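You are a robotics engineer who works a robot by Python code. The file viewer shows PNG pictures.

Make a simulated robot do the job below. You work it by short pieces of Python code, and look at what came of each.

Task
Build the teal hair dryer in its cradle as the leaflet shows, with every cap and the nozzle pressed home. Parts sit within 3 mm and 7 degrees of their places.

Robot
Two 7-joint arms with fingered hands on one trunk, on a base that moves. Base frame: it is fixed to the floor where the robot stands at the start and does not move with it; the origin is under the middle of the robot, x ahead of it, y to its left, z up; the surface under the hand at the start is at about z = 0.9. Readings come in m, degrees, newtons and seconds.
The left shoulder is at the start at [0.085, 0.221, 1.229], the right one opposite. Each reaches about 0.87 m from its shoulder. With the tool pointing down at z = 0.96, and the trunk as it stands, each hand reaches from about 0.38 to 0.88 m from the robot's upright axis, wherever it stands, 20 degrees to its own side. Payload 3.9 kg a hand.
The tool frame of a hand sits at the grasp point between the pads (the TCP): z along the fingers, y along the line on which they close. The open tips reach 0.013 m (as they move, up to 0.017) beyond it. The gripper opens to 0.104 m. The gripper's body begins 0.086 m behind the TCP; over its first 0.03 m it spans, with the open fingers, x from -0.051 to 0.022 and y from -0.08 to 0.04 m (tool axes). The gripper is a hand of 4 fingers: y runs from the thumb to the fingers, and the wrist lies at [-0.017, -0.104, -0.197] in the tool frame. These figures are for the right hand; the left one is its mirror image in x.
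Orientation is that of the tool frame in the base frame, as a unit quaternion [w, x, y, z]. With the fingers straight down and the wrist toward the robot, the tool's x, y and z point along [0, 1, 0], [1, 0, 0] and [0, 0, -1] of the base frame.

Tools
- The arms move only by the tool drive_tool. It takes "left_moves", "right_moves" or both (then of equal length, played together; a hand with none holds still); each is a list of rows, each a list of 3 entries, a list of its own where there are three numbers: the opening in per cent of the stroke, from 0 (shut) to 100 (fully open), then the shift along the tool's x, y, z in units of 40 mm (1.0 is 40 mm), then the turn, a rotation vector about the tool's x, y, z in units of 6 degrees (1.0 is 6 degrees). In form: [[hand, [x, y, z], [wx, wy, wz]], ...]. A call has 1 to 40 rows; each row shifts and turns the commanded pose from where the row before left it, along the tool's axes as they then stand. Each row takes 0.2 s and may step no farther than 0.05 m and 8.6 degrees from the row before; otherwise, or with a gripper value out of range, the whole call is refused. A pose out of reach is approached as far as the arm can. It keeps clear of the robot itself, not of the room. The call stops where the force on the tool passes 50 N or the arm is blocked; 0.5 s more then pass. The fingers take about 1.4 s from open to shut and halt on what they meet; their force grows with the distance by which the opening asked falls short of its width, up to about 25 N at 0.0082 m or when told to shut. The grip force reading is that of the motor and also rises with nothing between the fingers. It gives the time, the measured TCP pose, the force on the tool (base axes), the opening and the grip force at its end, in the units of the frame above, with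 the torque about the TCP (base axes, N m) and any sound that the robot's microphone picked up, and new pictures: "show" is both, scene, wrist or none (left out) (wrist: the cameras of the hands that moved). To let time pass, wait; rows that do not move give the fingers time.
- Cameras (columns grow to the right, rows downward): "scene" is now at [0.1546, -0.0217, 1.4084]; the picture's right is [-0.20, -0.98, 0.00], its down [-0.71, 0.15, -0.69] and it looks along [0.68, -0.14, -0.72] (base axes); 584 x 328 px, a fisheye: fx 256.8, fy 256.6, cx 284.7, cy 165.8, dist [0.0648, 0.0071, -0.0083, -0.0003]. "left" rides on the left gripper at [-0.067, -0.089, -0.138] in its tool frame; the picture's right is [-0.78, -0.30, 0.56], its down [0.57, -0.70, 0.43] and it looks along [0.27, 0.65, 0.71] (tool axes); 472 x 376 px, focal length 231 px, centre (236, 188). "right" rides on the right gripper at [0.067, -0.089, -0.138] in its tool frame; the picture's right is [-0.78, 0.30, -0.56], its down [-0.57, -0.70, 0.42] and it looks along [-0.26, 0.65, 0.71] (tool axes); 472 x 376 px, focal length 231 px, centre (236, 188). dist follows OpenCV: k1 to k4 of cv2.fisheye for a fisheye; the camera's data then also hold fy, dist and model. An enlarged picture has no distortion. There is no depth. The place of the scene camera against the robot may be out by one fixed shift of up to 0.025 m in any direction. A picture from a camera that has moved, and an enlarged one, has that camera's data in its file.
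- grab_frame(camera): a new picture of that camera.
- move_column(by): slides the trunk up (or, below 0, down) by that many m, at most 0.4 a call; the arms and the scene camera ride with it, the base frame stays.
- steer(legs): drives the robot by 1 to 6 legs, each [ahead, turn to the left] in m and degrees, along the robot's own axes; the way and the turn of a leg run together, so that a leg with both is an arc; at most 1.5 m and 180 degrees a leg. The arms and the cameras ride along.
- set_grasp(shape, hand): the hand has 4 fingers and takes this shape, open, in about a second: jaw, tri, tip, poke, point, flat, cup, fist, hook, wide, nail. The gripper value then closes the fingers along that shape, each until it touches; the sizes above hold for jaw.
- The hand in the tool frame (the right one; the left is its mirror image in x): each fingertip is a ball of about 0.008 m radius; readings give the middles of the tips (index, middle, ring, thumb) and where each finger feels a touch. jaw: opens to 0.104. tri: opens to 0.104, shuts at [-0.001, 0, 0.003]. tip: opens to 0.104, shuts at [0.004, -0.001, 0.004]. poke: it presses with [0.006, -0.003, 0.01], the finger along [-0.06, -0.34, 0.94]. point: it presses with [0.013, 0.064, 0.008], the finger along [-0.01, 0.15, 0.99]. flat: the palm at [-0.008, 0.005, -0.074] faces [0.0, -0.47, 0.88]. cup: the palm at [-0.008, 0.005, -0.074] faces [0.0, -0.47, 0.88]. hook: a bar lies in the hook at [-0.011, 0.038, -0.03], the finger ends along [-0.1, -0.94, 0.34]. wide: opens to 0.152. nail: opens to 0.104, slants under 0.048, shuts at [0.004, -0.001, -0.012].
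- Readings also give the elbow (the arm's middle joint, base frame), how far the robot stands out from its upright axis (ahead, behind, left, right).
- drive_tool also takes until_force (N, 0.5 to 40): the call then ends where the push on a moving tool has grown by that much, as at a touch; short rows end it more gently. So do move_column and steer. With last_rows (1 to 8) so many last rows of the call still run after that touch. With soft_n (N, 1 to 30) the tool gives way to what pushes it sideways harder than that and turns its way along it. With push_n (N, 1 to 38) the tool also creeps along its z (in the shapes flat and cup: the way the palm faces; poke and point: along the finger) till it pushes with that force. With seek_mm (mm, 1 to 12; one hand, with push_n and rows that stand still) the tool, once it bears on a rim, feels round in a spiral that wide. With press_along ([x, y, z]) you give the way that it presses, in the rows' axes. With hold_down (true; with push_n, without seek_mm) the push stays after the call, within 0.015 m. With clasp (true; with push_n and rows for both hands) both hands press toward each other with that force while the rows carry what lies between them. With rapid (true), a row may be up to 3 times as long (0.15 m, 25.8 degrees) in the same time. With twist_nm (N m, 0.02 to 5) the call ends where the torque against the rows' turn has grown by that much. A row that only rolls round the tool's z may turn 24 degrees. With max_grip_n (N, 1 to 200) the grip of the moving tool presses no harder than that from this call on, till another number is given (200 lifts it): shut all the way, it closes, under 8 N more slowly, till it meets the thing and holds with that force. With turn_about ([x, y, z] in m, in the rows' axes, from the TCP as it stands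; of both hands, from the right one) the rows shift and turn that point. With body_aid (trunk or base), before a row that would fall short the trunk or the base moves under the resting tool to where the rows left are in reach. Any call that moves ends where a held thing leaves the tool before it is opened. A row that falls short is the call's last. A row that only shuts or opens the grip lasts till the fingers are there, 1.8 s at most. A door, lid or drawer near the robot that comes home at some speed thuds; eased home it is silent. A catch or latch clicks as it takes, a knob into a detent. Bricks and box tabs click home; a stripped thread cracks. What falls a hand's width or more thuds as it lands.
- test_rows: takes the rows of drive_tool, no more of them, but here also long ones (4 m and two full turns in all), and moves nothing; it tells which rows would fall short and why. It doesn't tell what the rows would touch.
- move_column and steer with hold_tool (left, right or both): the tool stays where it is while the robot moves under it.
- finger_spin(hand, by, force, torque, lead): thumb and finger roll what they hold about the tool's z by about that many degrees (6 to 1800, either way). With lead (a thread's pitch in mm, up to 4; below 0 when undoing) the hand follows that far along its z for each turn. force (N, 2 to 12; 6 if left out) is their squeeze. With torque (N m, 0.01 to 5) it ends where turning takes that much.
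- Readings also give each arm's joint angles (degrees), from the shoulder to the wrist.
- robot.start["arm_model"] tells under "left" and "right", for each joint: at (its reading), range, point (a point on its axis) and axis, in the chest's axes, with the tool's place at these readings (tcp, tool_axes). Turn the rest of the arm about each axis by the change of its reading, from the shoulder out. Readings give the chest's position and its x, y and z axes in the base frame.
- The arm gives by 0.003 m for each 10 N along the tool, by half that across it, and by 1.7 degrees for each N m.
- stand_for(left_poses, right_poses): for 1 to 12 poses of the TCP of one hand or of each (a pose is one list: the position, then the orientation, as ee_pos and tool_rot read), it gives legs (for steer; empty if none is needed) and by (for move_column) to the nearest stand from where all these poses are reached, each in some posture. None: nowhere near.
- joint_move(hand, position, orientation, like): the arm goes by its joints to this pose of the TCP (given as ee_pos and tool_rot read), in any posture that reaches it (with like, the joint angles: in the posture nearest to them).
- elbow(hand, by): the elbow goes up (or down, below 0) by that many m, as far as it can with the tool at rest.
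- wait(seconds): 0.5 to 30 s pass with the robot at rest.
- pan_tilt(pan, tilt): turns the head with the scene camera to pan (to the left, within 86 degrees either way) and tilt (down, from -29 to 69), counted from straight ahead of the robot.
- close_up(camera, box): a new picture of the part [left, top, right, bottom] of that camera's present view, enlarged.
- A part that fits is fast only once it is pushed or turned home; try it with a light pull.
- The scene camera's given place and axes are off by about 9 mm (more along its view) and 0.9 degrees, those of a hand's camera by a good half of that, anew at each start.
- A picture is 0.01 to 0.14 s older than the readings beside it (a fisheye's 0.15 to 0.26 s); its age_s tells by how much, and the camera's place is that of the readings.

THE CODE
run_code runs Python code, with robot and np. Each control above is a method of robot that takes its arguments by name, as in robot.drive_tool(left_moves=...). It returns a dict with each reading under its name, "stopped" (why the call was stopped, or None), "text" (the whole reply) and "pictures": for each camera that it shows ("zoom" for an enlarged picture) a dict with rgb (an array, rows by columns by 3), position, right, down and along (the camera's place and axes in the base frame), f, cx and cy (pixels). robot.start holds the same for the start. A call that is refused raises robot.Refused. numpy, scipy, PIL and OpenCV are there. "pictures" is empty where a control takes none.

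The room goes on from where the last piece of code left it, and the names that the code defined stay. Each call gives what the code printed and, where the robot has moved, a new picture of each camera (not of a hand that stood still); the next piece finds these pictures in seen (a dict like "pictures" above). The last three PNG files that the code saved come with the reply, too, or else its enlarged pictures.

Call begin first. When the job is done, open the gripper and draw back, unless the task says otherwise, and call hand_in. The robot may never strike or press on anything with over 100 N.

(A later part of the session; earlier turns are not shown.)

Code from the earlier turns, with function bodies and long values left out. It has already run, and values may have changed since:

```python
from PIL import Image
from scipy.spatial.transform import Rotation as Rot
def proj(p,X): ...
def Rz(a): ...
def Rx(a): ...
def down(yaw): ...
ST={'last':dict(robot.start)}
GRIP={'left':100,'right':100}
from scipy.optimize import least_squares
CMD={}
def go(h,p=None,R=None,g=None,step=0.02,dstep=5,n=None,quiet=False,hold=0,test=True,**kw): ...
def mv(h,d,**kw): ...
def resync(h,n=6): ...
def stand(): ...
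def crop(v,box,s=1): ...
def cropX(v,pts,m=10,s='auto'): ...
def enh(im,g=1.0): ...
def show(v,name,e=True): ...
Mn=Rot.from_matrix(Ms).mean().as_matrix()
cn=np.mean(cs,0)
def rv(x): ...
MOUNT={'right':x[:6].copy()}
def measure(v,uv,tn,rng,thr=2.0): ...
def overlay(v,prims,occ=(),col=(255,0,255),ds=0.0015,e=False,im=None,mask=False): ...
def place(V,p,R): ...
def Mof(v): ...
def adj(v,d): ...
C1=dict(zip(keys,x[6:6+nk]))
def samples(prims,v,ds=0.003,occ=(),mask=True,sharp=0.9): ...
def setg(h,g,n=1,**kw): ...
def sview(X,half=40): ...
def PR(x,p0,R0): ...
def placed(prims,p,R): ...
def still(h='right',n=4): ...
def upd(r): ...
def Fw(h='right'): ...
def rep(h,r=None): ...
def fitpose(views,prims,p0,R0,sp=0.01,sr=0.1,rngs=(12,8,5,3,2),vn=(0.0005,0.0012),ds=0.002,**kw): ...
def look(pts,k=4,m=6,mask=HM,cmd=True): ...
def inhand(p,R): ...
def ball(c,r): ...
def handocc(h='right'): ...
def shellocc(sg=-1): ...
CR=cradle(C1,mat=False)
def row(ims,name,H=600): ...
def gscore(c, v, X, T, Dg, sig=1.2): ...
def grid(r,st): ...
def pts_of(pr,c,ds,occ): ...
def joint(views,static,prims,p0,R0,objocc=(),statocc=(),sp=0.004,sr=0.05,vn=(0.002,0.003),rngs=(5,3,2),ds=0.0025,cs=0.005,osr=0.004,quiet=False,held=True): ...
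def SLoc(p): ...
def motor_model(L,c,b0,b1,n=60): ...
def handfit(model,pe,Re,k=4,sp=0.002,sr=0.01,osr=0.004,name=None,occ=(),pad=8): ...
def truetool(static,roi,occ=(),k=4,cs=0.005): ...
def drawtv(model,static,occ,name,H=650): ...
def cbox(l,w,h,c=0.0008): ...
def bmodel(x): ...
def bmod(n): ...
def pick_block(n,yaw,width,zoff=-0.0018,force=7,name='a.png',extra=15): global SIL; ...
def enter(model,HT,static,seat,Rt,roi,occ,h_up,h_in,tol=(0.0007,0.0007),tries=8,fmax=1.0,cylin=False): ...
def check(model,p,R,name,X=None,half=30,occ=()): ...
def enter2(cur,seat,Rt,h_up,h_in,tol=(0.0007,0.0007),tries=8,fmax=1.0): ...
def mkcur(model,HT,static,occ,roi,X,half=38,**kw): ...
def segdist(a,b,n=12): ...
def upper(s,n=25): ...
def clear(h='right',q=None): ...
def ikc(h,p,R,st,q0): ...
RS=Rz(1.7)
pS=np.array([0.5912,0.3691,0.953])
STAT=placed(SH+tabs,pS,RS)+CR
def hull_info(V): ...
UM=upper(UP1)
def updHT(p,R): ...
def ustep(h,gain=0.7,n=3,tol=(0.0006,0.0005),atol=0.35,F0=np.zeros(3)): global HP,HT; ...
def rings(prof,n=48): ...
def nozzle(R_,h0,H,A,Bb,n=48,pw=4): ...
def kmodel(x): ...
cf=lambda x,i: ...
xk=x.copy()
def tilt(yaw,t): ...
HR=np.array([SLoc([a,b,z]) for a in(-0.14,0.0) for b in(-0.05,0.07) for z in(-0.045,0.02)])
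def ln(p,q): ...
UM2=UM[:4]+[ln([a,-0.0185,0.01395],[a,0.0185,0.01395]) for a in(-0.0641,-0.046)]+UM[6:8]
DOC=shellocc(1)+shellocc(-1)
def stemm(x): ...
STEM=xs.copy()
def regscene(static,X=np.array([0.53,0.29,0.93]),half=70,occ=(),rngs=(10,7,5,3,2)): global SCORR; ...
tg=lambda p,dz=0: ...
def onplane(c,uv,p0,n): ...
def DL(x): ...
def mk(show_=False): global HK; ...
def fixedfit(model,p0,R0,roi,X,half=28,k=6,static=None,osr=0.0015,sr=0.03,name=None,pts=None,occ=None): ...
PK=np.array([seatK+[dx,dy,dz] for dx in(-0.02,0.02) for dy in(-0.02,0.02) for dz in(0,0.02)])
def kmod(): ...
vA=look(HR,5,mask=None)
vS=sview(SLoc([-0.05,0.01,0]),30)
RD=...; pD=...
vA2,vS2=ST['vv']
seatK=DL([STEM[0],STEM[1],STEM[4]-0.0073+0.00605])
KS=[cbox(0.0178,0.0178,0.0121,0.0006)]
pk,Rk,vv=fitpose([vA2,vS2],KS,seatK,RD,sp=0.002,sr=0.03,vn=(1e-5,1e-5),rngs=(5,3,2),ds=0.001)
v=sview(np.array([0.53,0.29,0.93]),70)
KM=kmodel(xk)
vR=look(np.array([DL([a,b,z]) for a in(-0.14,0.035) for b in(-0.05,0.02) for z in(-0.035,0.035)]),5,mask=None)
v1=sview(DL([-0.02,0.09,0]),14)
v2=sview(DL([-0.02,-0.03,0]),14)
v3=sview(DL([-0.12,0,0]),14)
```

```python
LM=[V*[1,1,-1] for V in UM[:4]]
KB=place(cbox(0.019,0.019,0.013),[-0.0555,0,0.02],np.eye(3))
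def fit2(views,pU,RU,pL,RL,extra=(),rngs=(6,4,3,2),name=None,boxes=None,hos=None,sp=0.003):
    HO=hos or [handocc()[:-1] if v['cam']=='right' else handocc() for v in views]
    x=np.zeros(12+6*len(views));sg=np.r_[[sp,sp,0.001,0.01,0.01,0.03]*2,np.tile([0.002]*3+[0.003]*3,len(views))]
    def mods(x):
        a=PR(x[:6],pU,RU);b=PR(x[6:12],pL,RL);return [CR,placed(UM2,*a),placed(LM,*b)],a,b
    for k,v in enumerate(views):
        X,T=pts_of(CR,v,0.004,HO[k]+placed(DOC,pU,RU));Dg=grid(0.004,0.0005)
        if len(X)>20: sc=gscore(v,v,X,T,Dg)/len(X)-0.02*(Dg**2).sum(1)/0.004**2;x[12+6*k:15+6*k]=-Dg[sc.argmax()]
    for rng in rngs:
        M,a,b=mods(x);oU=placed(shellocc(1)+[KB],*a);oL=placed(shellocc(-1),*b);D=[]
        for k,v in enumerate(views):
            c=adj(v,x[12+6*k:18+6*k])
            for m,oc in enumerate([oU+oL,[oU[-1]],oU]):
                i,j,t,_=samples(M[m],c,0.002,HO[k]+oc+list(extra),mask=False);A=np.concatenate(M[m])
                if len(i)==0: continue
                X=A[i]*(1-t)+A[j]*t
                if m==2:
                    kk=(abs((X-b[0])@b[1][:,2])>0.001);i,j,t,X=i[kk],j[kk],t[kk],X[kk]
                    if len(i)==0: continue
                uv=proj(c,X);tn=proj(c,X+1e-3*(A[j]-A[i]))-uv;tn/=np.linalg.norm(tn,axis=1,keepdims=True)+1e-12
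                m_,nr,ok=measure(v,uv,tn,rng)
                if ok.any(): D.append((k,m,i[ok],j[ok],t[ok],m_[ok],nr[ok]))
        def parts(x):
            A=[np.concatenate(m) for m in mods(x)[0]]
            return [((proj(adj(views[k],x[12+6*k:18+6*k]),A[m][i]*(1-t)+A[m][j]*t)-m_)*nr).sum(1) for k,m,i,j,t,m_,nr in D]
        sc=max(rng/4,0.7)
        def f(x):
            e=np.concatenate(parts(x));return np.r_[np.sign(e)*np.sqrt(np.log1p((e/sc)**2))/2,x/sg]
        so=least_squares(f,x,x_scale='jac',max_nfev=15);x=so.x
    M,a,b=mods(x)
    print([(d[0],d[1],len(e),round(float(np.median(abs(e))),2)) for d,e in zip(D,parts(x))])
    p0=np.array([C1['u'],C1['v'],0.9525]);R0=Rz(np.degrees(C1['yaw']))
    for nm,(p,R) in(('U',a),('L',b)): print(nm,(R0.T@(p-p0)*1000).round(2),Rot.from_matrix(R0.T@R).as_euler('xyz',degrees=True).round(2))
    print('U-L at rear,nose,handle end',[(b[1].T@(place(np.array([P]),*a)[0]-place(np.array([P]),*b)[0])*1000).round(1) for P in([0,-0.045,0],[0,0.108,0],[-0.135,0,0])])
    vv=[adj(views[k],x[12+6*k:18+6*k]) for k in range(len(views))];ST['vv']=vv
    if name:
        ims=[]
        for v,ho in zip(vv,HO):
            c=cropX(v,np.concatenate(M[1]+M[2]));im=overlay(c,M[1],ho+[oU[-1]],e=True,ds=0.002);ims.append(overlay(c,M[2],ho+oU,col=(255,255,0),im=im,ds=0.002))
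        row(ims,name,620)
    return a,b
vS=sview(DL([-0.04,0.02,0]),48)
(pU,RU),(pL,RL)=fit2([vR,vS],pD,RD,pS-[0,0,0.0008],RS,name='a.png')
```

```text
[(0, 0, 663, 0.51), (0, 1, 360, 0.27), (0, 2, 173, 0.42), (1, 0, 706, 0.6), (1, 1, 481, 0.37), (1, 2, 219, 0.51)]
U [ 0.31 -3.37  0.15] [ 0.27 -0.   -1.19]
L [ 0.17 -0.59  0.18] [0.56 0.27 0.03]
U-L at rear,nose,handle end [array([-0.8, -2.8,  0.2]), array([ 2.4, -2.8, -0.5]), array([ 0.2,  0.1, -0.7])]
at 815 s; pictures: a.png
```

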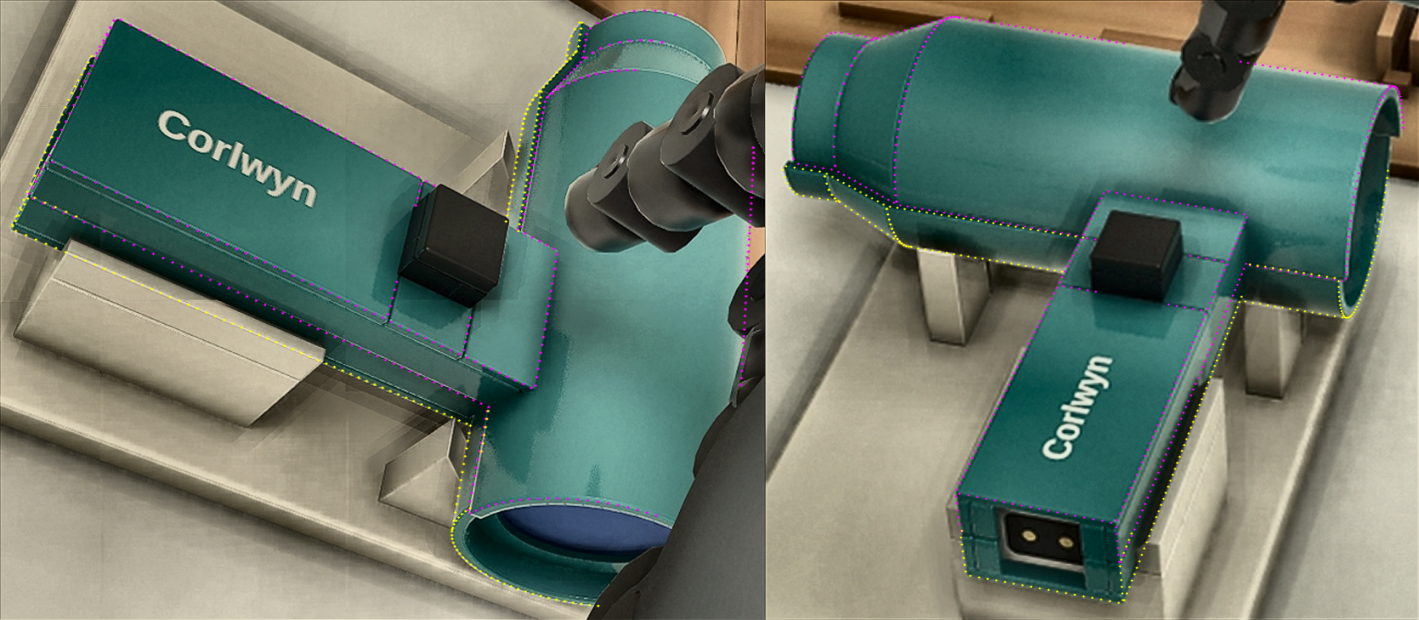

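```python
def LL(x): return pL+RL@np.array(x,float)
th=np.array(ST['last']['right_fingertips'][3]);print(th,ST['last']['right_fingertips'])
Rt=down(68)
ball0=LL([0.0295,-0.0451-0.008-0.0028-0.005,0.0005]);pt=ball0-Rt@th+[0,0,0.001]
q,e,c,pts=ikc('right',pt,Rt,stand(),ST['last']['right_joint angles']);print(q.round(),e,c)
print('index',RL.T@(pt+Rt@np.array(ST['last']['right_fingertips'][0])-pL))
go('right',pt+[0,0,0.07],Rt,quiet=True);go('right',pt+[0,0,0.015],step=0.01,hold=2)
v=sview(ball0,20);show(v,'a.png')
ptt,Rtt=truetool(CR+placed(UM2,pU,RU),np.array([LL([a,b,z]) for a in(-0.14,0.035) for b in(-0.05,0.06) for z in(-0.035,0.035)]),occ=placed(shellocc(-1),pL,RL));print((ptt-CMD['right'][0])*1000,RL.T@(ptt+Rtt@th-pL))
```

```text
[ 0.     -0.0602  0.0008] [[0.0121, 0.0581, 0.0035], [-0.0106, -0.003, -0.0455], [-0.0305, -0.0077, -0.0536], [0.0, -0.0602, 0.0008]]
[ 85.   3. -59.  21.  91. -52. -33.] 0.006210086277057364 0.19114110841547607
index [ 0.0662  0.0522 -0.0021]
Traceback (most recent call last):
  File "code145", line 7, in <module>
    go('right',pt+[0,0,0.07],Rt,quiet=True);go('right',pt+[0,0,0.015],step=0.01,hold=2)
    ~~^^^^^^^^^^^^^^^^^^^^^^^^^^^^^^^^^^^^^
  File "code14", line 18, in go
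    if not t.startswith('every row is in reach'): raise RuntimeError(t)
                                                  ^^^^^^^^^^^^^^^^^^^^^
RuntimeError: right hand would fall short: row 7 (row 7: the arm is stretched; short by 0.007 m and 1.0 degrees; no clear posture reaches the last pose from here; it does with the base 0.1 m ahead and 0.0 to the left; it does with the tool turned by [15.0, -26.0, 0.0] degrees about the base axes; with body_aid the robot looks for a place from which the rows are in reach)
right fingertips at the last pose, as now bent (base frame): [[0.777, -0.076, 1.021], [0.735, -0.126, 1.069], [0.741, -0.145, 1.078], [0.68, -0.145, 1.024]]
at 817 s; pictures: scene
```

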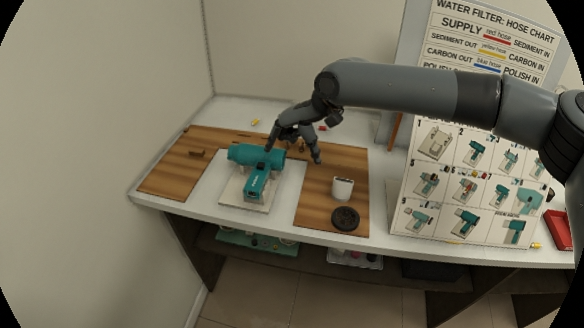

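```python
Rt=tilt(68,-20);print(Rt[:,2])
pt=ball0-Rt@th+[0,0,0.001]
q,e,c,pts=ikc('right',pt,Rt,stand(),ST['last']['right_joint angles']);print(q.round(),e,c)
print('index',RL.T@(pt+Rt@np.array(ST['last']['right_fingertips'][0])-pL))
go('right',pt+[0,0,0.07],Rt,quiet=True);go('right',pt+[0,0,0.015],step=0.01,hold=2)
v=sview(ball0,20);show(v,'a.png')
RB=np.array([LL([a,b,z]) for a in(-0.14,0.035) for b in(-0.05,0.06) for z in(-0.035,0.035)])
ptt,Rtt=truetool(CR+placed(UM2,pU,RU),RB,occ=placed(shellocc(-1),pL,RL));print((ptt-CMD['right'][0])*1000,RL.T@(ptt+Rtt@th-pL))
```

```text
[ 0.3171 -0.1281 -0.9397]
[  95.   17. -105.   55.   90.  -29.    2.] 9.915109336178647e-07 0.20734219025555023
index [ 0.0677  0.0515 -0.0061]
right p [0.6458 0.3641 0.9689] err [ 0.7 -0.4 -0.3] F [-0.  -0.2 -0.4] w 0.0969 gf 0.1 elb [0.32 0.04 1.25] leaf 0.30  
[-0.4368 -0.031  -0.6635] [ 0.0289 -0.0607  0.0158]
at 834 s; pictures: scene, right, a.png
```

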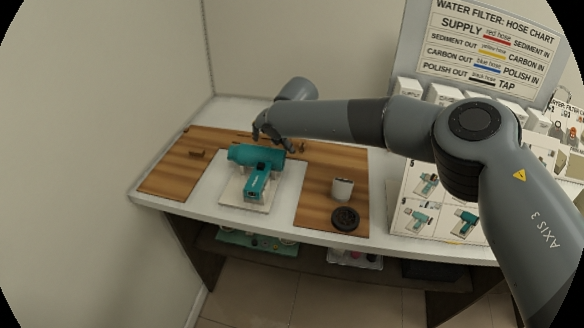

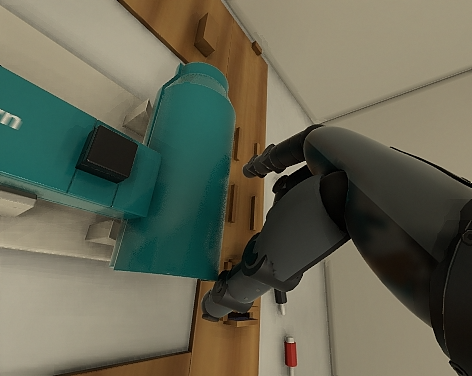

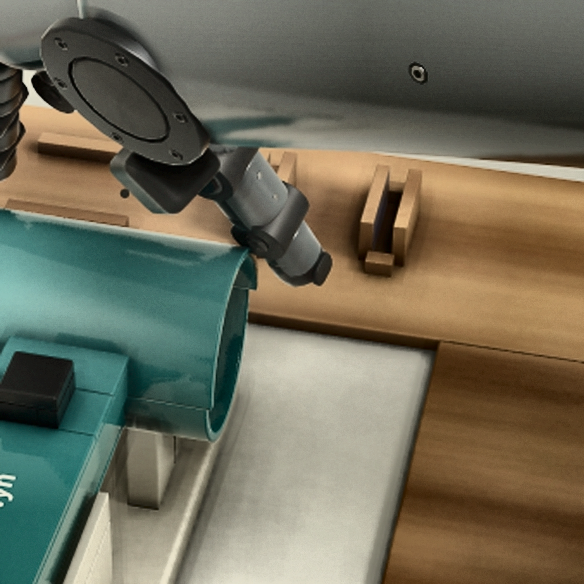

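```python
mv('right',[0,-0.005,0.015],quiet=True)
Rt=tilt(75,-15)@Rx(-35);print(Rt[:,2],Rt[:,1])
pt=ball0-Rt@th+[0.0004,0,0.0007]
q,e,c,pts=ikc('right',pt,Rt,stand(),ST['last']['right_joint angles']);print(q.round(),e,c,pts[5])
print('index',RL.T@(pt+Rt@np.array(ST['last']['right_fingertips'][0])-pL),'cam',pt+Rt@cn)
for nm,P in(('mid',[-0.011,0.035,-0.04]),('ring',[-0.035,0.035,-0.04]),('ringtip',[-0.03,-0.007,-0.054])): print(nm,RL.T@(pt+Rt@np.array(P)-pL))
go('right',pt+[0,-0.005,0.03],Rt,quiet=True,step=0.01);go('right',pt+[0,0,0.008],step=0.005,hold=2);clear()
v=sview(ball0,20);show(v,'a.png')
ptt,Rtt=truetool(CR+placed(UM2,pU,RU),RB,occ=placed(shellocc(-1),pL,RL));print((ptt-CMD['right'][0])*1000,RL.T@(ptt+Rtt@th-pL))
```

```text
[ 0.3532  0.4992 -0.7912] [0.0686 0.8297 0.554 ]
[ 65.  33. -60.  72. 108. -21. -55.] 4.165864701227014e-07 0.0949587262669447 [0.5662 0.1693 1.0891]
index [0.0306 0.0422 0.0605] cam [0.5101 0.2321 1.0305]
mid [ 0.0336 -0.0043  0.0885]
ring [ 0.0558 -0.0109  0.0949]
ringtip [ 0.0421 -0.0512  0.0818]
right p [0.6272 0.3574 0.9963] err [ 0.  -0.7  1.2] F [ 0.1 -0.   0. ] w 0.0969 gf 0.0 elb [ 0.32 -0.08  1.16] leaf 0.24  
 clearance: forearm 0.097 upper 0.245 [67.0, 34.0, -64.0, 72.0, 111.0, -19.0, -54.0]
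[-0.8865 -2.3503 -0.7194] [ 0.0288 -0.0632  0.0086]
at 851 s; pictures: scene, right, a.png
```

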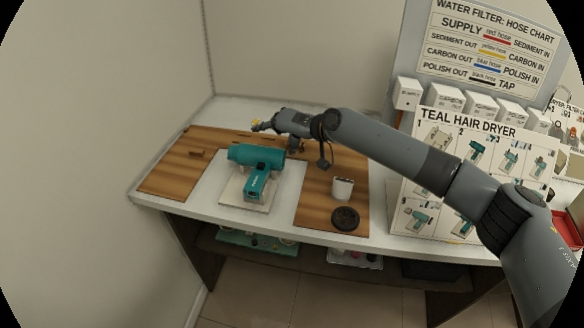

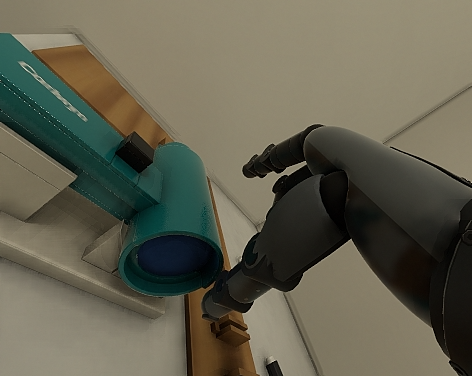

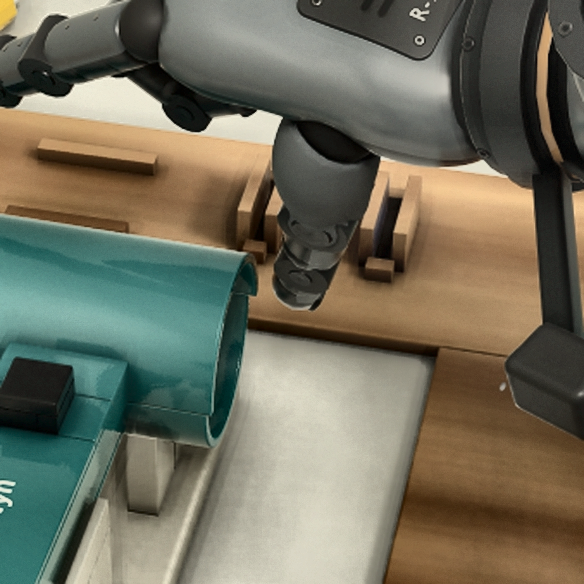

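```python
mv('right',[0.0005,0.002,-0.008],step=0.004,hold=2)
def twoviews(name='a.png',k=4,half=48):
    global pU,RU,pL,RL,pD,RD
    vR=look(np.array([LL([a,b,z]) for a in(-0.11,0.045) for b in(-0.07,0.02) for z in(-0.045,0.035)]),k,mask=None);vS=sview(LL([-0.04,0.02,0]),half)
    (pU,RU),(pL,RL)=fit2([vR,vS],pU,RU,pL,RL,name=name);return ST['vv']
vv=twoviews('b.png')
m=MOUNT['right'];Rtt=Mof(vv[0])@(rv(m[3:])@Mn).T;ptt=vv[0]['position']-Rtt@(cn+m[:3]);bc=ptt+Rtt@th;print('ball',RL.T@(bc-pL))
P=np.array([LL([a,b,z]) for a in(-0.035,0.045) for b in(-0.075,-0.04) for z in(-0.035,0.035)])
row([overlay(cropX(v,P),[ball(bc,0.008)],e=True) for v in vv],'a.png',700)
```

```text
right p [0.6277 0.359  0.988 ] err [ 0.1 -1.2  0.9] F [ 0.1 -0.2  0.2] w 0.0969 gf 0.1 elb [ 0.32 -0.07  1.15] leaf 0.24  
[(0, 0, 261, 0.68), (0, 1, 340, 0.29), (0, 2, 86, 0.42), (1, 0, 725, 0.51), (1, 1, 499, 0.35), (1, 2, 218, 0.61)]
U [-0.15 -3.53  0.79] [ 0.25 -0.17 -1.17]
L [-0.31 -0.79  0.69] [0.51 0.23 0.04]
U-L at rear,nose,handle end [array([-0.8, -2.7,  0.3]), array([ 2.4, -2.8, -0.3]), array([ 0.2,  0.1, -0.8])]
ball [ 0.0297 -0.0608  0.0007]
at 865 s; pictures: scene, right, b.png, a.png
```

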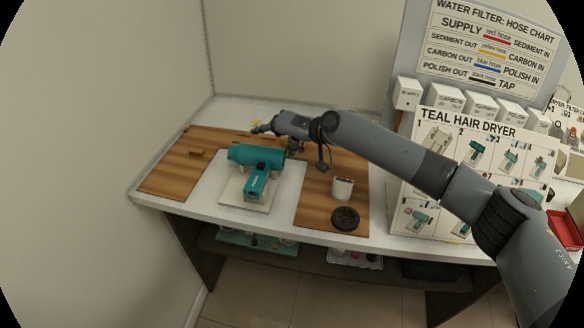

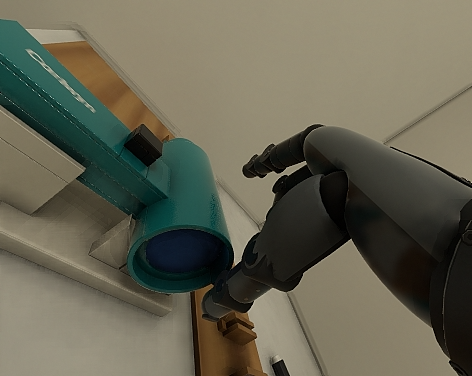

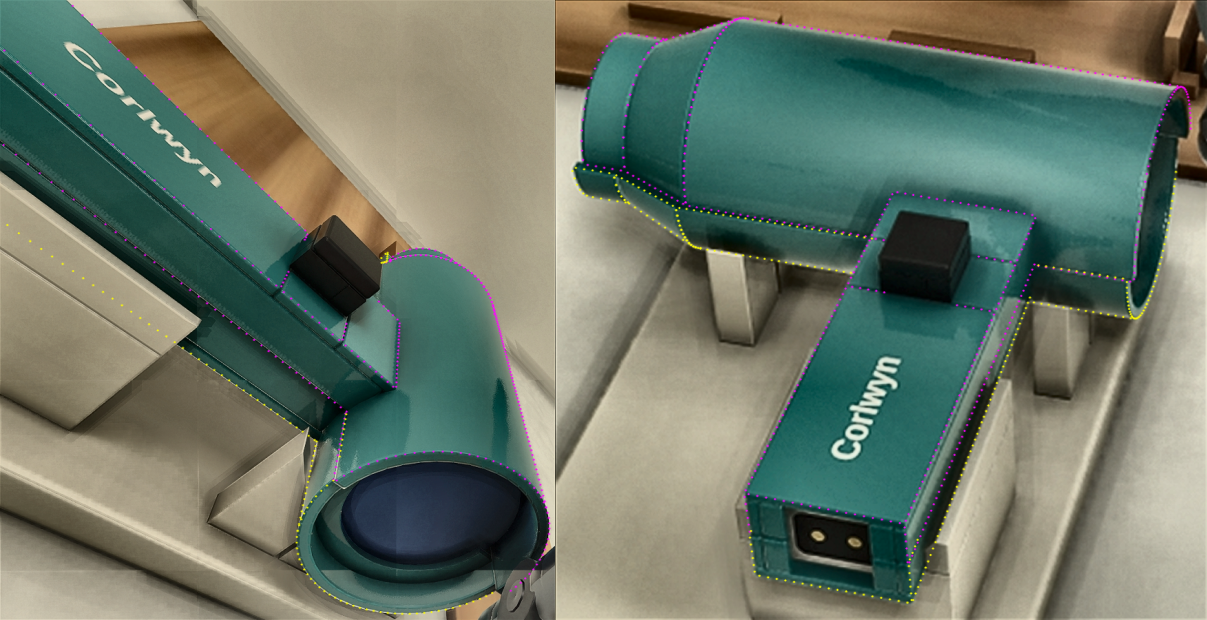

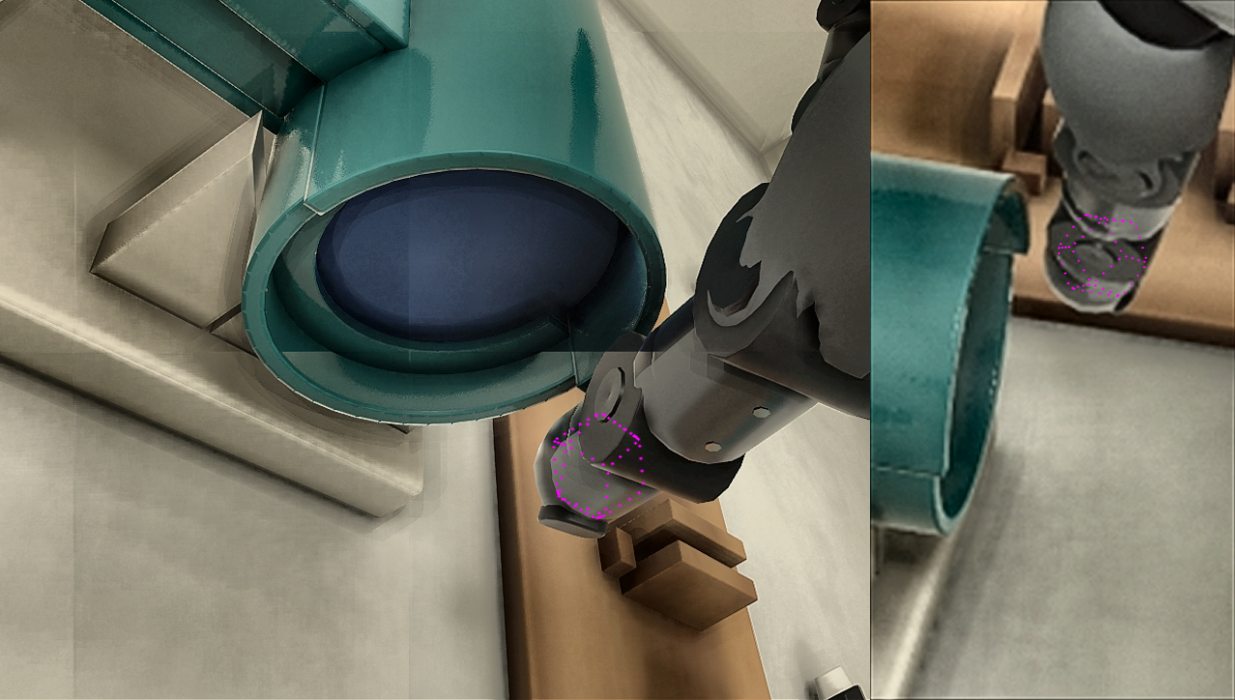

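```python
F0=still('right',6);bdir=RL[:,1].copy()
def uml(): return RL.T@(pU-pL)
for st_ in(0.002,0.0012,0.0012,0.001,0.001):
    mv('right',bdir*st_,hold=3,quiet=True);F=Fw()-F0;print('F',F.round(1),ST['last'].get('right_touch'))
    twoviews('b.png')
    if uml()[1]>-0.0004 or np.linalg.norm(F)>2: break
```

```text
F [-0.1 -0.  -0.2] None
[(0, 0, 262, 0.67), (0, 1, 334, 0.31), (0, 2, 82, 0.36), (1, 0, 730, 0.53), (1, 1, 496, 0.38), (1, 2, 220, 0.55)]
U [-0.22 -3.63  0.78] [ 0.24 -0.18 -1.2 ]
L [-0.31 -0.85  0.73] [0.55 0.21 0.03]
U-L at rear,nose,handle end [array([-0.9, -2.8,  0.3]), array([ 2.4, -2.8, -0.5]), array([ 0.1,  0.1, -0.9])]
F [ 0.  -0.3  0.1] None
[(0, 0, 262, 0.69), (0, 1, 332, 0.3), (0, 2, 82, 0.35), (1, 0, 728, 0.52), (1, 1, 491, 0.37), (1, 2, 218, 0.47)]
U [-0.24 -3.18  0.74] [ 0.25 -0.15 -1.01]
L [-0.35 -0.76  0.78] [0.66 0.2  0.08]
U-L at rear,nose,handle end [array([-0.8, -2.4,  0.3]), array([ 2.2, -2.4, -0.8]), array([ 0.1,  0.1, -0.9])]
F [-0.1 -0.2 -0.5] None
[(0, 0, 258, 0.52), (0, 1, 332, 0.33), (0, 2, 80, 0.25), (1, 0, 705, 0.48), (1, 1, 501, 0.33), (1, 2, 220, 0.43)]
U [-0.29 -2.02  0.55] [ 0.21 -0.13 -0.54]
L [-0.21 -0.58  0.71] [0.59 0.16 0.12]
U-L at rear,nose,handle end [array([-0.6, -1.4,  0.1]), array([ 1.2, -1.4, -0.9]), array([-0.1,  0.1, -0.8])]
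F [-0.3 -0.6 -0.1] None
[(0, 0, 250, 0.38), (0, 1, 326, 0.35), (0, 2, 82, 0.27), (1, 0, 720, 0.49), (1, 1, 498, 0.37), (1, 2, 219, 0.45)]
U [ 0.07 -0.94  0.42] [ 0.22 -0.13 -0.08]
L [-0.14 -0.47  0.72] [0.62 0.14 0.19]
U-L at rear,nose,handle end [array([-0. , -0.5,  0. ]), array([ 0.7, -0.5, -1. ]), array([ 0.2,  0.2, -0.9])]
F [-0.1  0.5 -0.4] None
[(0, 0, 254, 0.74), (0, 1, 324, 0.26), (0, 2, 82, 0.32), (1, 0, 716, 0.54), (1, 1, 502, 0.33), (1, 2, 220, 0.45)]
U [-0.2  -1.03  0.77] [ 0.2  -0.13 -0.06]
L [-0.31 -0.55  0.94] [0.63 0.17 0.19]
U-L at rear,nose,handle end [array([-0.1, -0.5,  0.2]), array([ 0.6, -0.5, -1. ]), array([ 0.1,  0.1, -0.9])]
at 932 s; pictures: scene, right, b.png
```

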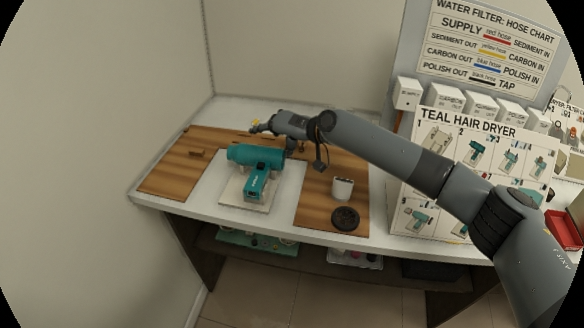

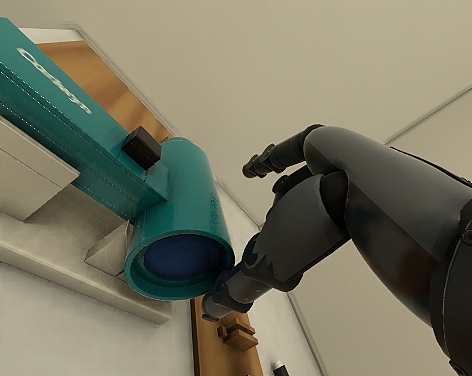

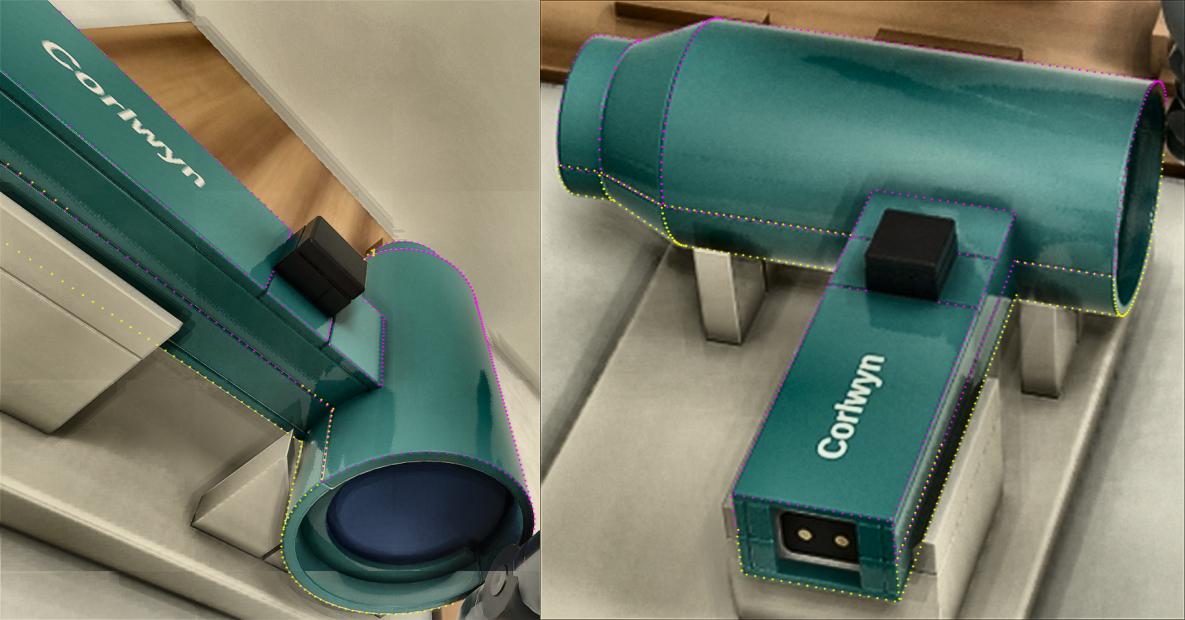

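```python
mv('right',bdir*0.0007,hold=3,quiet=True);F=Fw()-F0;print('F',F.round(1),ST['last'].get('right_touch'))
mv('right',-bdir*0.008,step=0.003,hold=2,quiet=True)
vv=twoviews()
v1=sview(LL([-0.02,0.09,0]),14);v2=sview(LL([-0.02,-0.03,0]),14)
row([enh(v1['rgb']),enh(v2['rgb']),enh(cropX(vv[0],np.array([LL([a,b,z]) for a in(-0.07,0.035) for b in(-0.05,0.0) for z in(-0.035,0.035)]))['rgb'])],'b.png',580)
```

```text
F [ 0.2 -0.8  0.2] [None, None, None, [0.0032, -0.0526, 0.0045]]
[(0, 0, 264, 0.61), (0, 1, 337, 0.32), (0, 2, 87, 0.47), (1, 0, 719, 0.48), (1, 1, 503, 0.4), (1, 2, 225, 0.52)]
U [-0.14 -0.76  0.72] [ 0.28 -0.18  0.02]
L [-0.28 -0.25  0.85] [0.7  0.16 0.35]
U-L at rear,nose,handle end [array([-0.1, -0.5,  0.2]), array([ 0.8, -0.5, -0.9]), array([ 0.1,  0.2, -0.9])]
at 950 s; pictures: scene, right, a.png, b.png
```

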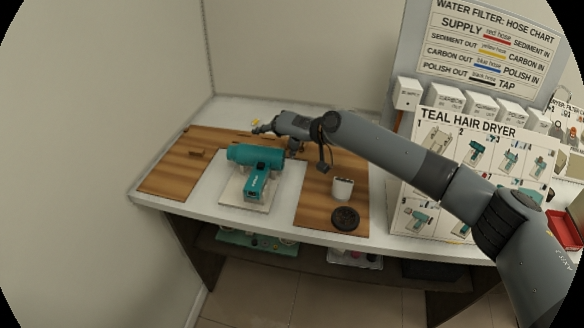

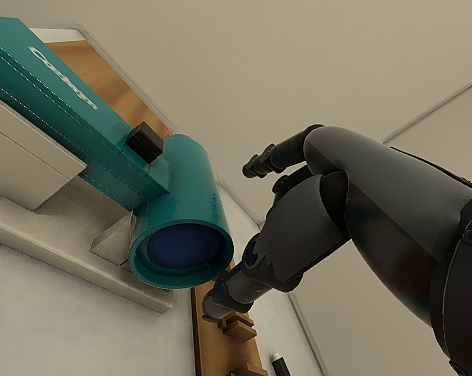

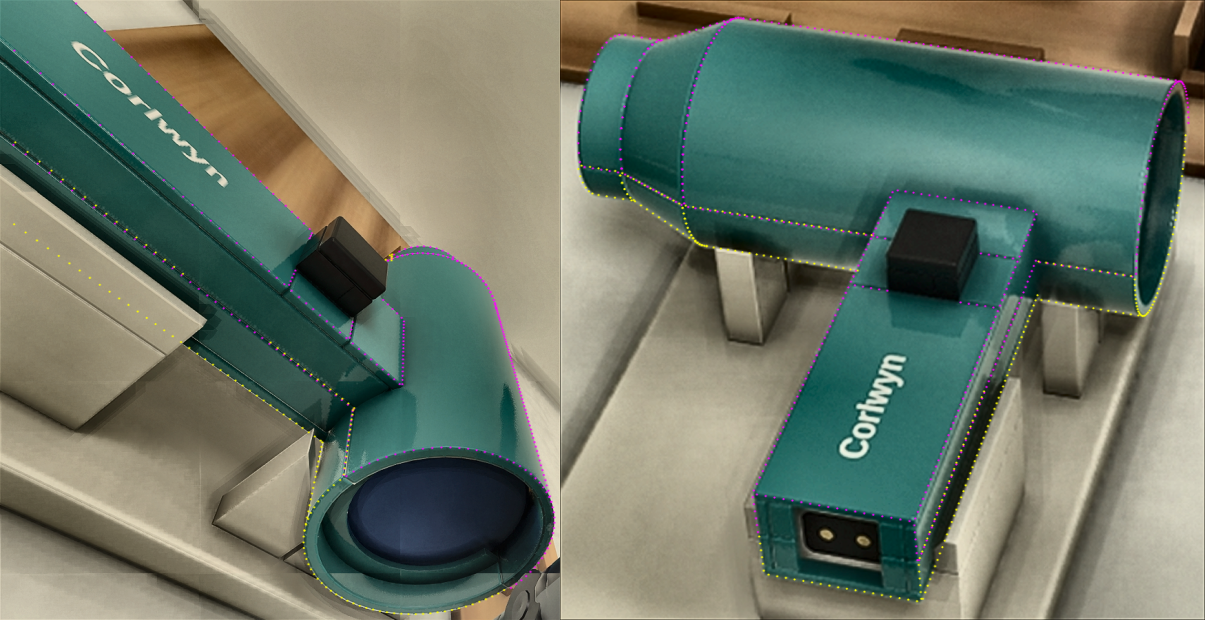

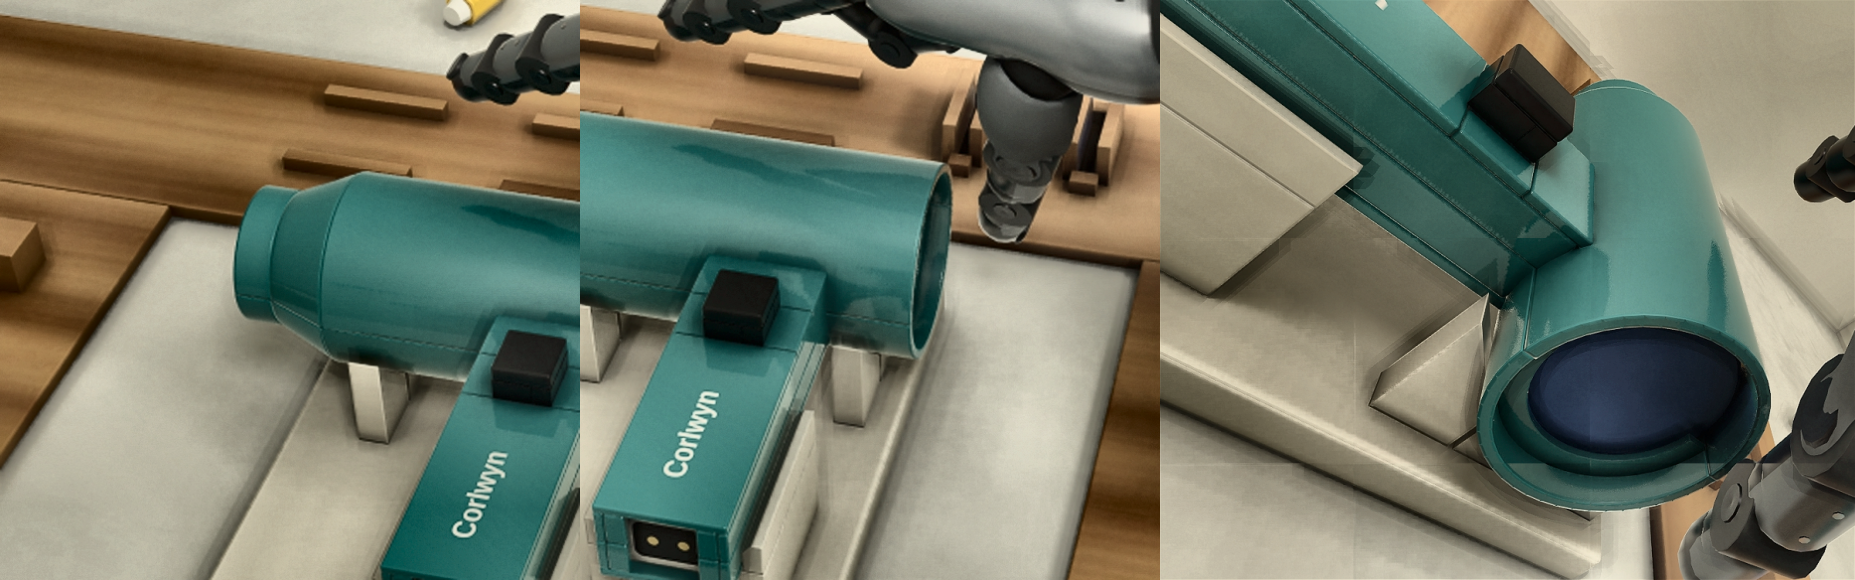

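```python
pD,RD=pU.copy(),RU.copy();DW=placed(UM2,pD,RD);seatK=DL([STEM[0],STEM[1],STEM[4]-0.0073+0.00605])
mv('right',[0,-0.003,0.05],quiet=True,step=0.01)
R=down(79.3)
go('right',seatK+[0,0,0.08],R,g=33,quiet=True)
tgk=seatK+[0,0,-0.00605+0.0148]-R@[0.004,-0.0015,0]
go('right',tgk+[0,0,0.02],R,hold=2,step=0.01)
SIL={0}
p,Rb=handfit(KS,seatK+[-0.0007,0,0.001],RD,k=6,sp=0.002,sr=[0.003,0.003,0.02],osr=[0.003,0.003,0.002],name='a.png');print((p-seatK)*1000);kq=p;SIL=set()
```

```text
right p [0.5408 0.3681 1.0009] err [ 0.6  0.5 -1.2] F [-0.2 -0.2 -0.3] w 0.0342 gf 0.1 elb [ 0.33 -0.02  1.26] leaf 0.29  
n [51] med [0.11]
pose [0.5349 0.3667 0.9752] [ 0.3  -0.18  1.79] sd [0.23 0.24 0.46] [0.17 0.17 0.43]
[-1.1187 -0.271   1.8769]
at 959 s; pictures: scene, right, a.png
```

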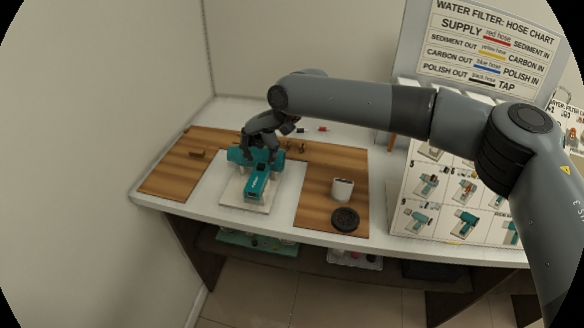

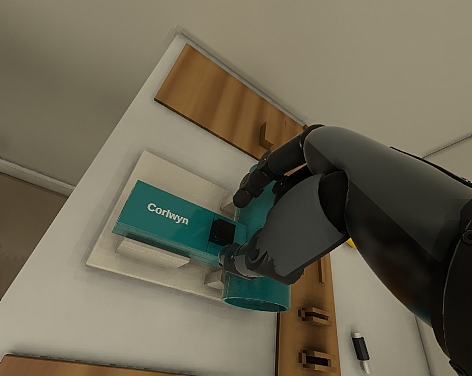

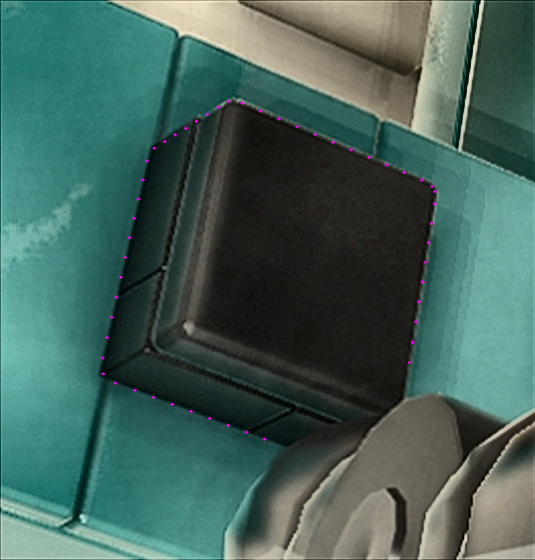

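```python
tk=lambda p,z:p-R@[0.0043,-0.0018,z]
go('right',tk(kq,0.013),R,hold=2,step=0.005,quiet=True)
SIL={0};p,Rb=handfit(KS,kq,RD,k=6,sp=0.002,sr=[0.003,0.003,0.02],osr=0.002);kq=p;print(inhand(p,Rb)[0])
F0=still('right',5)
go('right',tk(kq,0.011),R,hold=3,quiet=True);print(Fw()-F0,ST['last'].get('right_touch'))
for i in range(3):
    mv('right',[0,0,-0.0009],hold=3,quiet=True);F=Fw()-F0;print(F.round(1),ST['last'].get('right_touch'))
    if F[2]>0.6 or ST['last'].get('right_touch'): break
p,Rb=handfit(KS,kq,RD,k=6,sp=0.002,sr=[0.003,0.003,0.02],osr=0.002,name='a.png',pad=20);kq=p;print(inhand(p,Rb)[0]);SIL=set()
```

```text
n [58] med [0.1]
pose [0.5335 0.3671 0.974 ] [ 0.28 -0.18  1.77] sd [0.21 0.22 0.4 ] [0.17 0.17 0.39]
[ 0.0058 -0.0016  0.0142]
[ 0.1665 -0.0979 -0.13  ] None
[ 0.4 -0.1 -0. ] None
[-0.1 -0.1 -0.2] None
[ 0.2  0.  -0.2] None
n [55] med [0.16]
pose [0.5337 0.3673 0.9734] [ 0.29 -0.17  1.75] sd [0.22 0.24 0.4 ] [0.17 0.17 0.42]
[ 0.0041 -0.0016  0.0089]
at 964 s; pictures: scene, right, a.png
```

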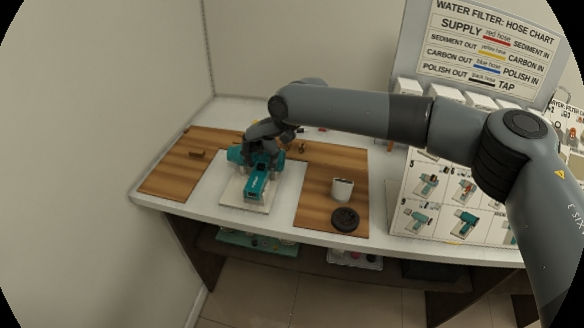

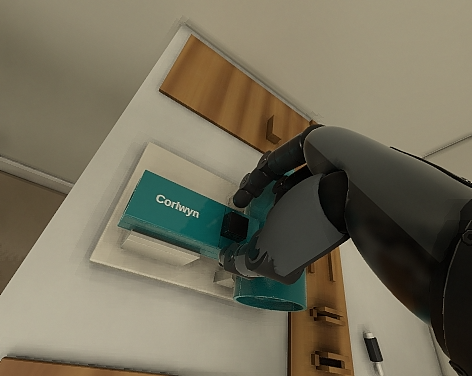

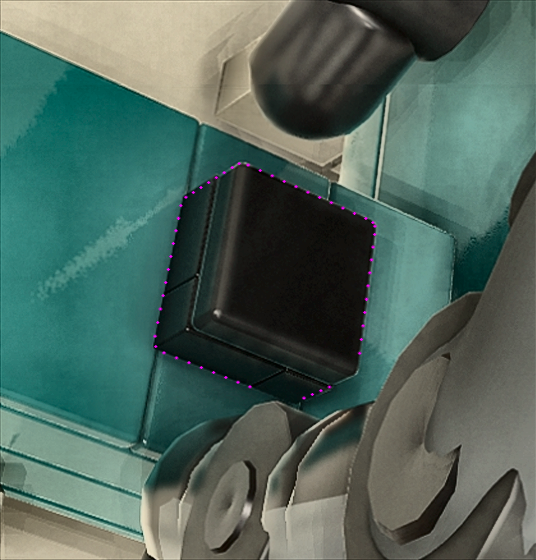

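```python
setg('right',23,max_grip_n=4);still();rep('right')
setg('right',0,max_grip_n=4);F0=still('right',5);rep('right')
ims=[];Pz=np.array([seatK+[dx,dy,dz] for dx in(-0.03,0.02) for dy in(-0.03,0.03) for dz in(-0.025,0.012)])
def snap(): 
    v=sview(seatK,14);return enh(cropX(v,Pz,s=2)['rgb'])
ims.append(snap())
for i in range(2):
    mv('right',[0,0,0.0018],hold=4,quiet=True);print((Fw()-F0).round(1),ST['last']['right_width'],ST['last'].get('right_touch'));ims.append(snap())
row(ims,'a.png',520)
v=look(Pz,6,mask=None);show(crop(v,[0,0,9999,9999],'auto'),'b.png')
```

```text
right p [0.5399 0.3677 0.982 ] err [ 1.9 -0.4 -0.3] F [-0.1  0.  -0.1] w 0.0245 gf 0.1 elb [ 0.33 -0.02  1.25] leaf 0.29  
right p [0.5399 0.3677 0.982 ] err [ 1.9 -0.4 -0.3] F [ 0.2  0.1 -0.2] w 0.0158 gf 3.8 elb [ 0.33 -0.02  1.25] leaf 0.29 [[0.0051, 0.008, 0.0035], None, None, [0.0009, -0.0094, 0.0025]] 
[-0.4 -0.3 -0.3] 0.0157 [[0.0068, 0.0079, 0.0043], None, None, [0.0015, -0.0086, 0.0027]]
[ 0.1 -0.6 -0.4] 0.0157 [[0.0067, 0.0075, 0.0039], None, None, [0.0019, -0.0092, 0.0029]]
at 971 s; pictures: scene, right, a.png, b.png
```

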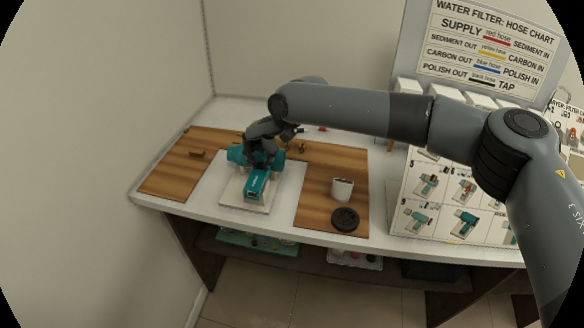

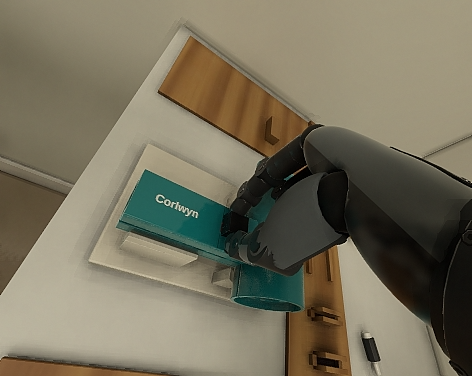

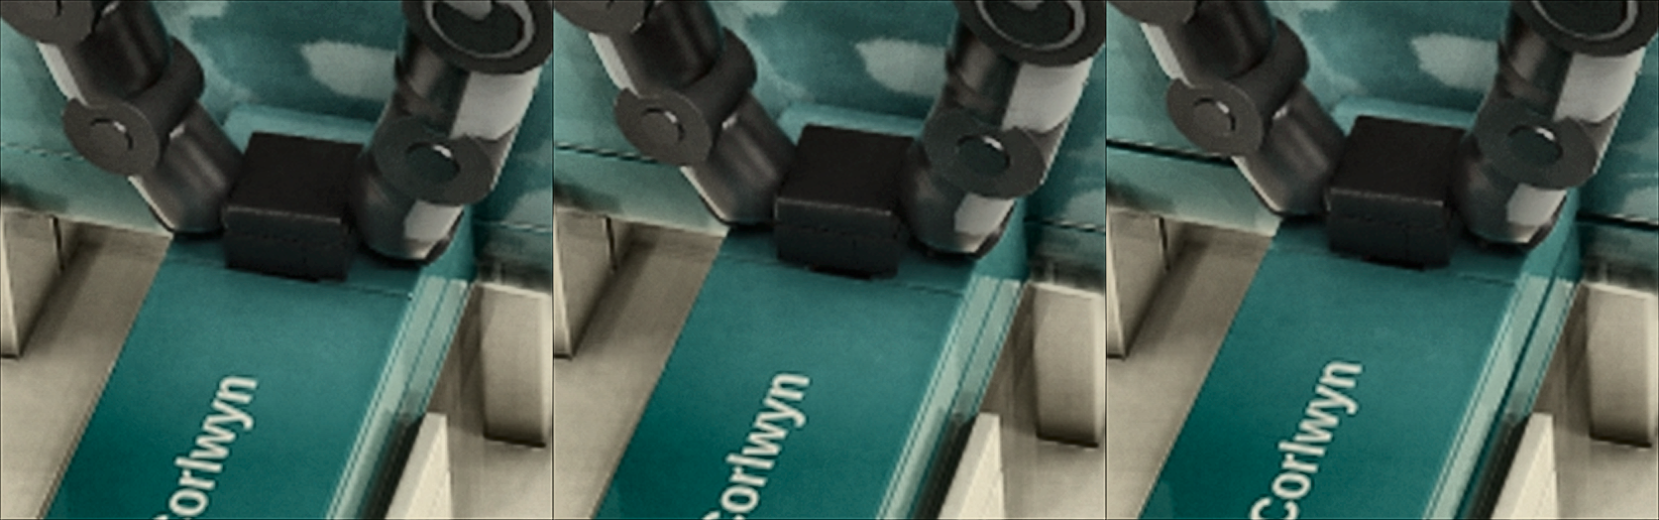

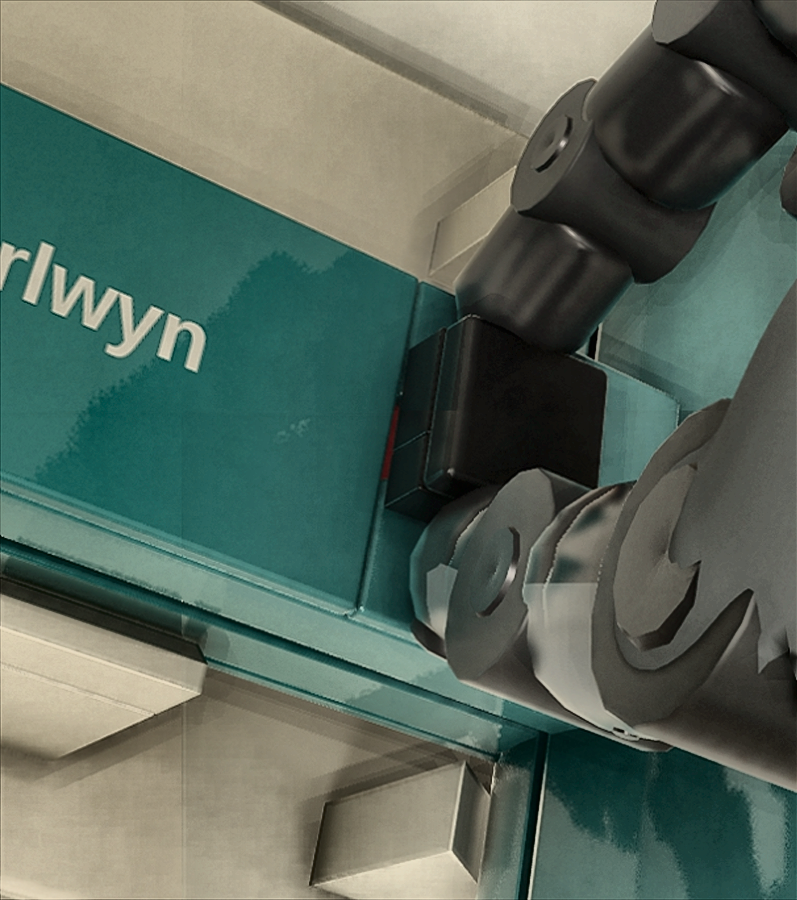

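```python
for i in range(5):
    mv('right',[0,0,-0.0009],hold=3,quiet=True);F=Fw()-F0;print(F.round(1))
    if F[2]>0.8: break
setg('right',26,max_grip_n=4);setg('right',36);still();rep('right')
mv('right',[0,0,0.04],step=0.006,quiet=True)
go('right',[0.54,0.29,1.03],down(78),hold=2,quiet=True)
vR=look(np.array([DL([a,b,z]) for a in(-0.14,0.035) for b in(-0.05,0.1) for z in(-0.035,0.035)]),5,mask=None)
vS=sview(DL([-0.04,0.02,0]),48)
(pU,RU),(pL,RL)=fit2([vR,vS],pU,RU,pL,RL,name='a.png')
v1=sview(LL([-0.02,0.09,0]),14);v2=sview(LL([-0.02,-0.03,0]),14);v3=sview(LL([-0.12,0,0]),14)
row([enh(v1['rgb']),enh(v2['rgb']),enh(v3['rgb'])],'b.png',580)
```

```text
[ 0.3  0.2 -0.5]
[ 0.1 -0.3 -0.7]
[-0.1 -0.3 -0. ]
[ 0.1 -0.2  1.6]
right p [0.5396 0.3669 0.9818] err [ 1.5 -1.2 -0.5] F [ 0.1  0.1 -0.2] w 0.0356 gf 0.2 elb [ 0.33 -0.02  1.25] leaf 0.29  
[(0, 0, 632, 0.49), (0, 1, 374, 0.29), (0, 2, 161, 0.22), (1, 0, 685, 0.71), (1, 1, 481, 0.38), (1, 2, 225, 0.38)]
U [ 0.03 -0.81  0.28] [ 0.34 -0.07 -0.34]
L [ 0.21 -0.47  0.3 ] [0.71 0.26 0.23]
U-L at rear,nose,handle end [array([-0.6, -0.3,  0.3]), array([ 0.9, -0.3, -0.7]), array([-0.2,  1. , -0.8])]
at 981 s; pictures: scene, right, a.png, b.png
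```

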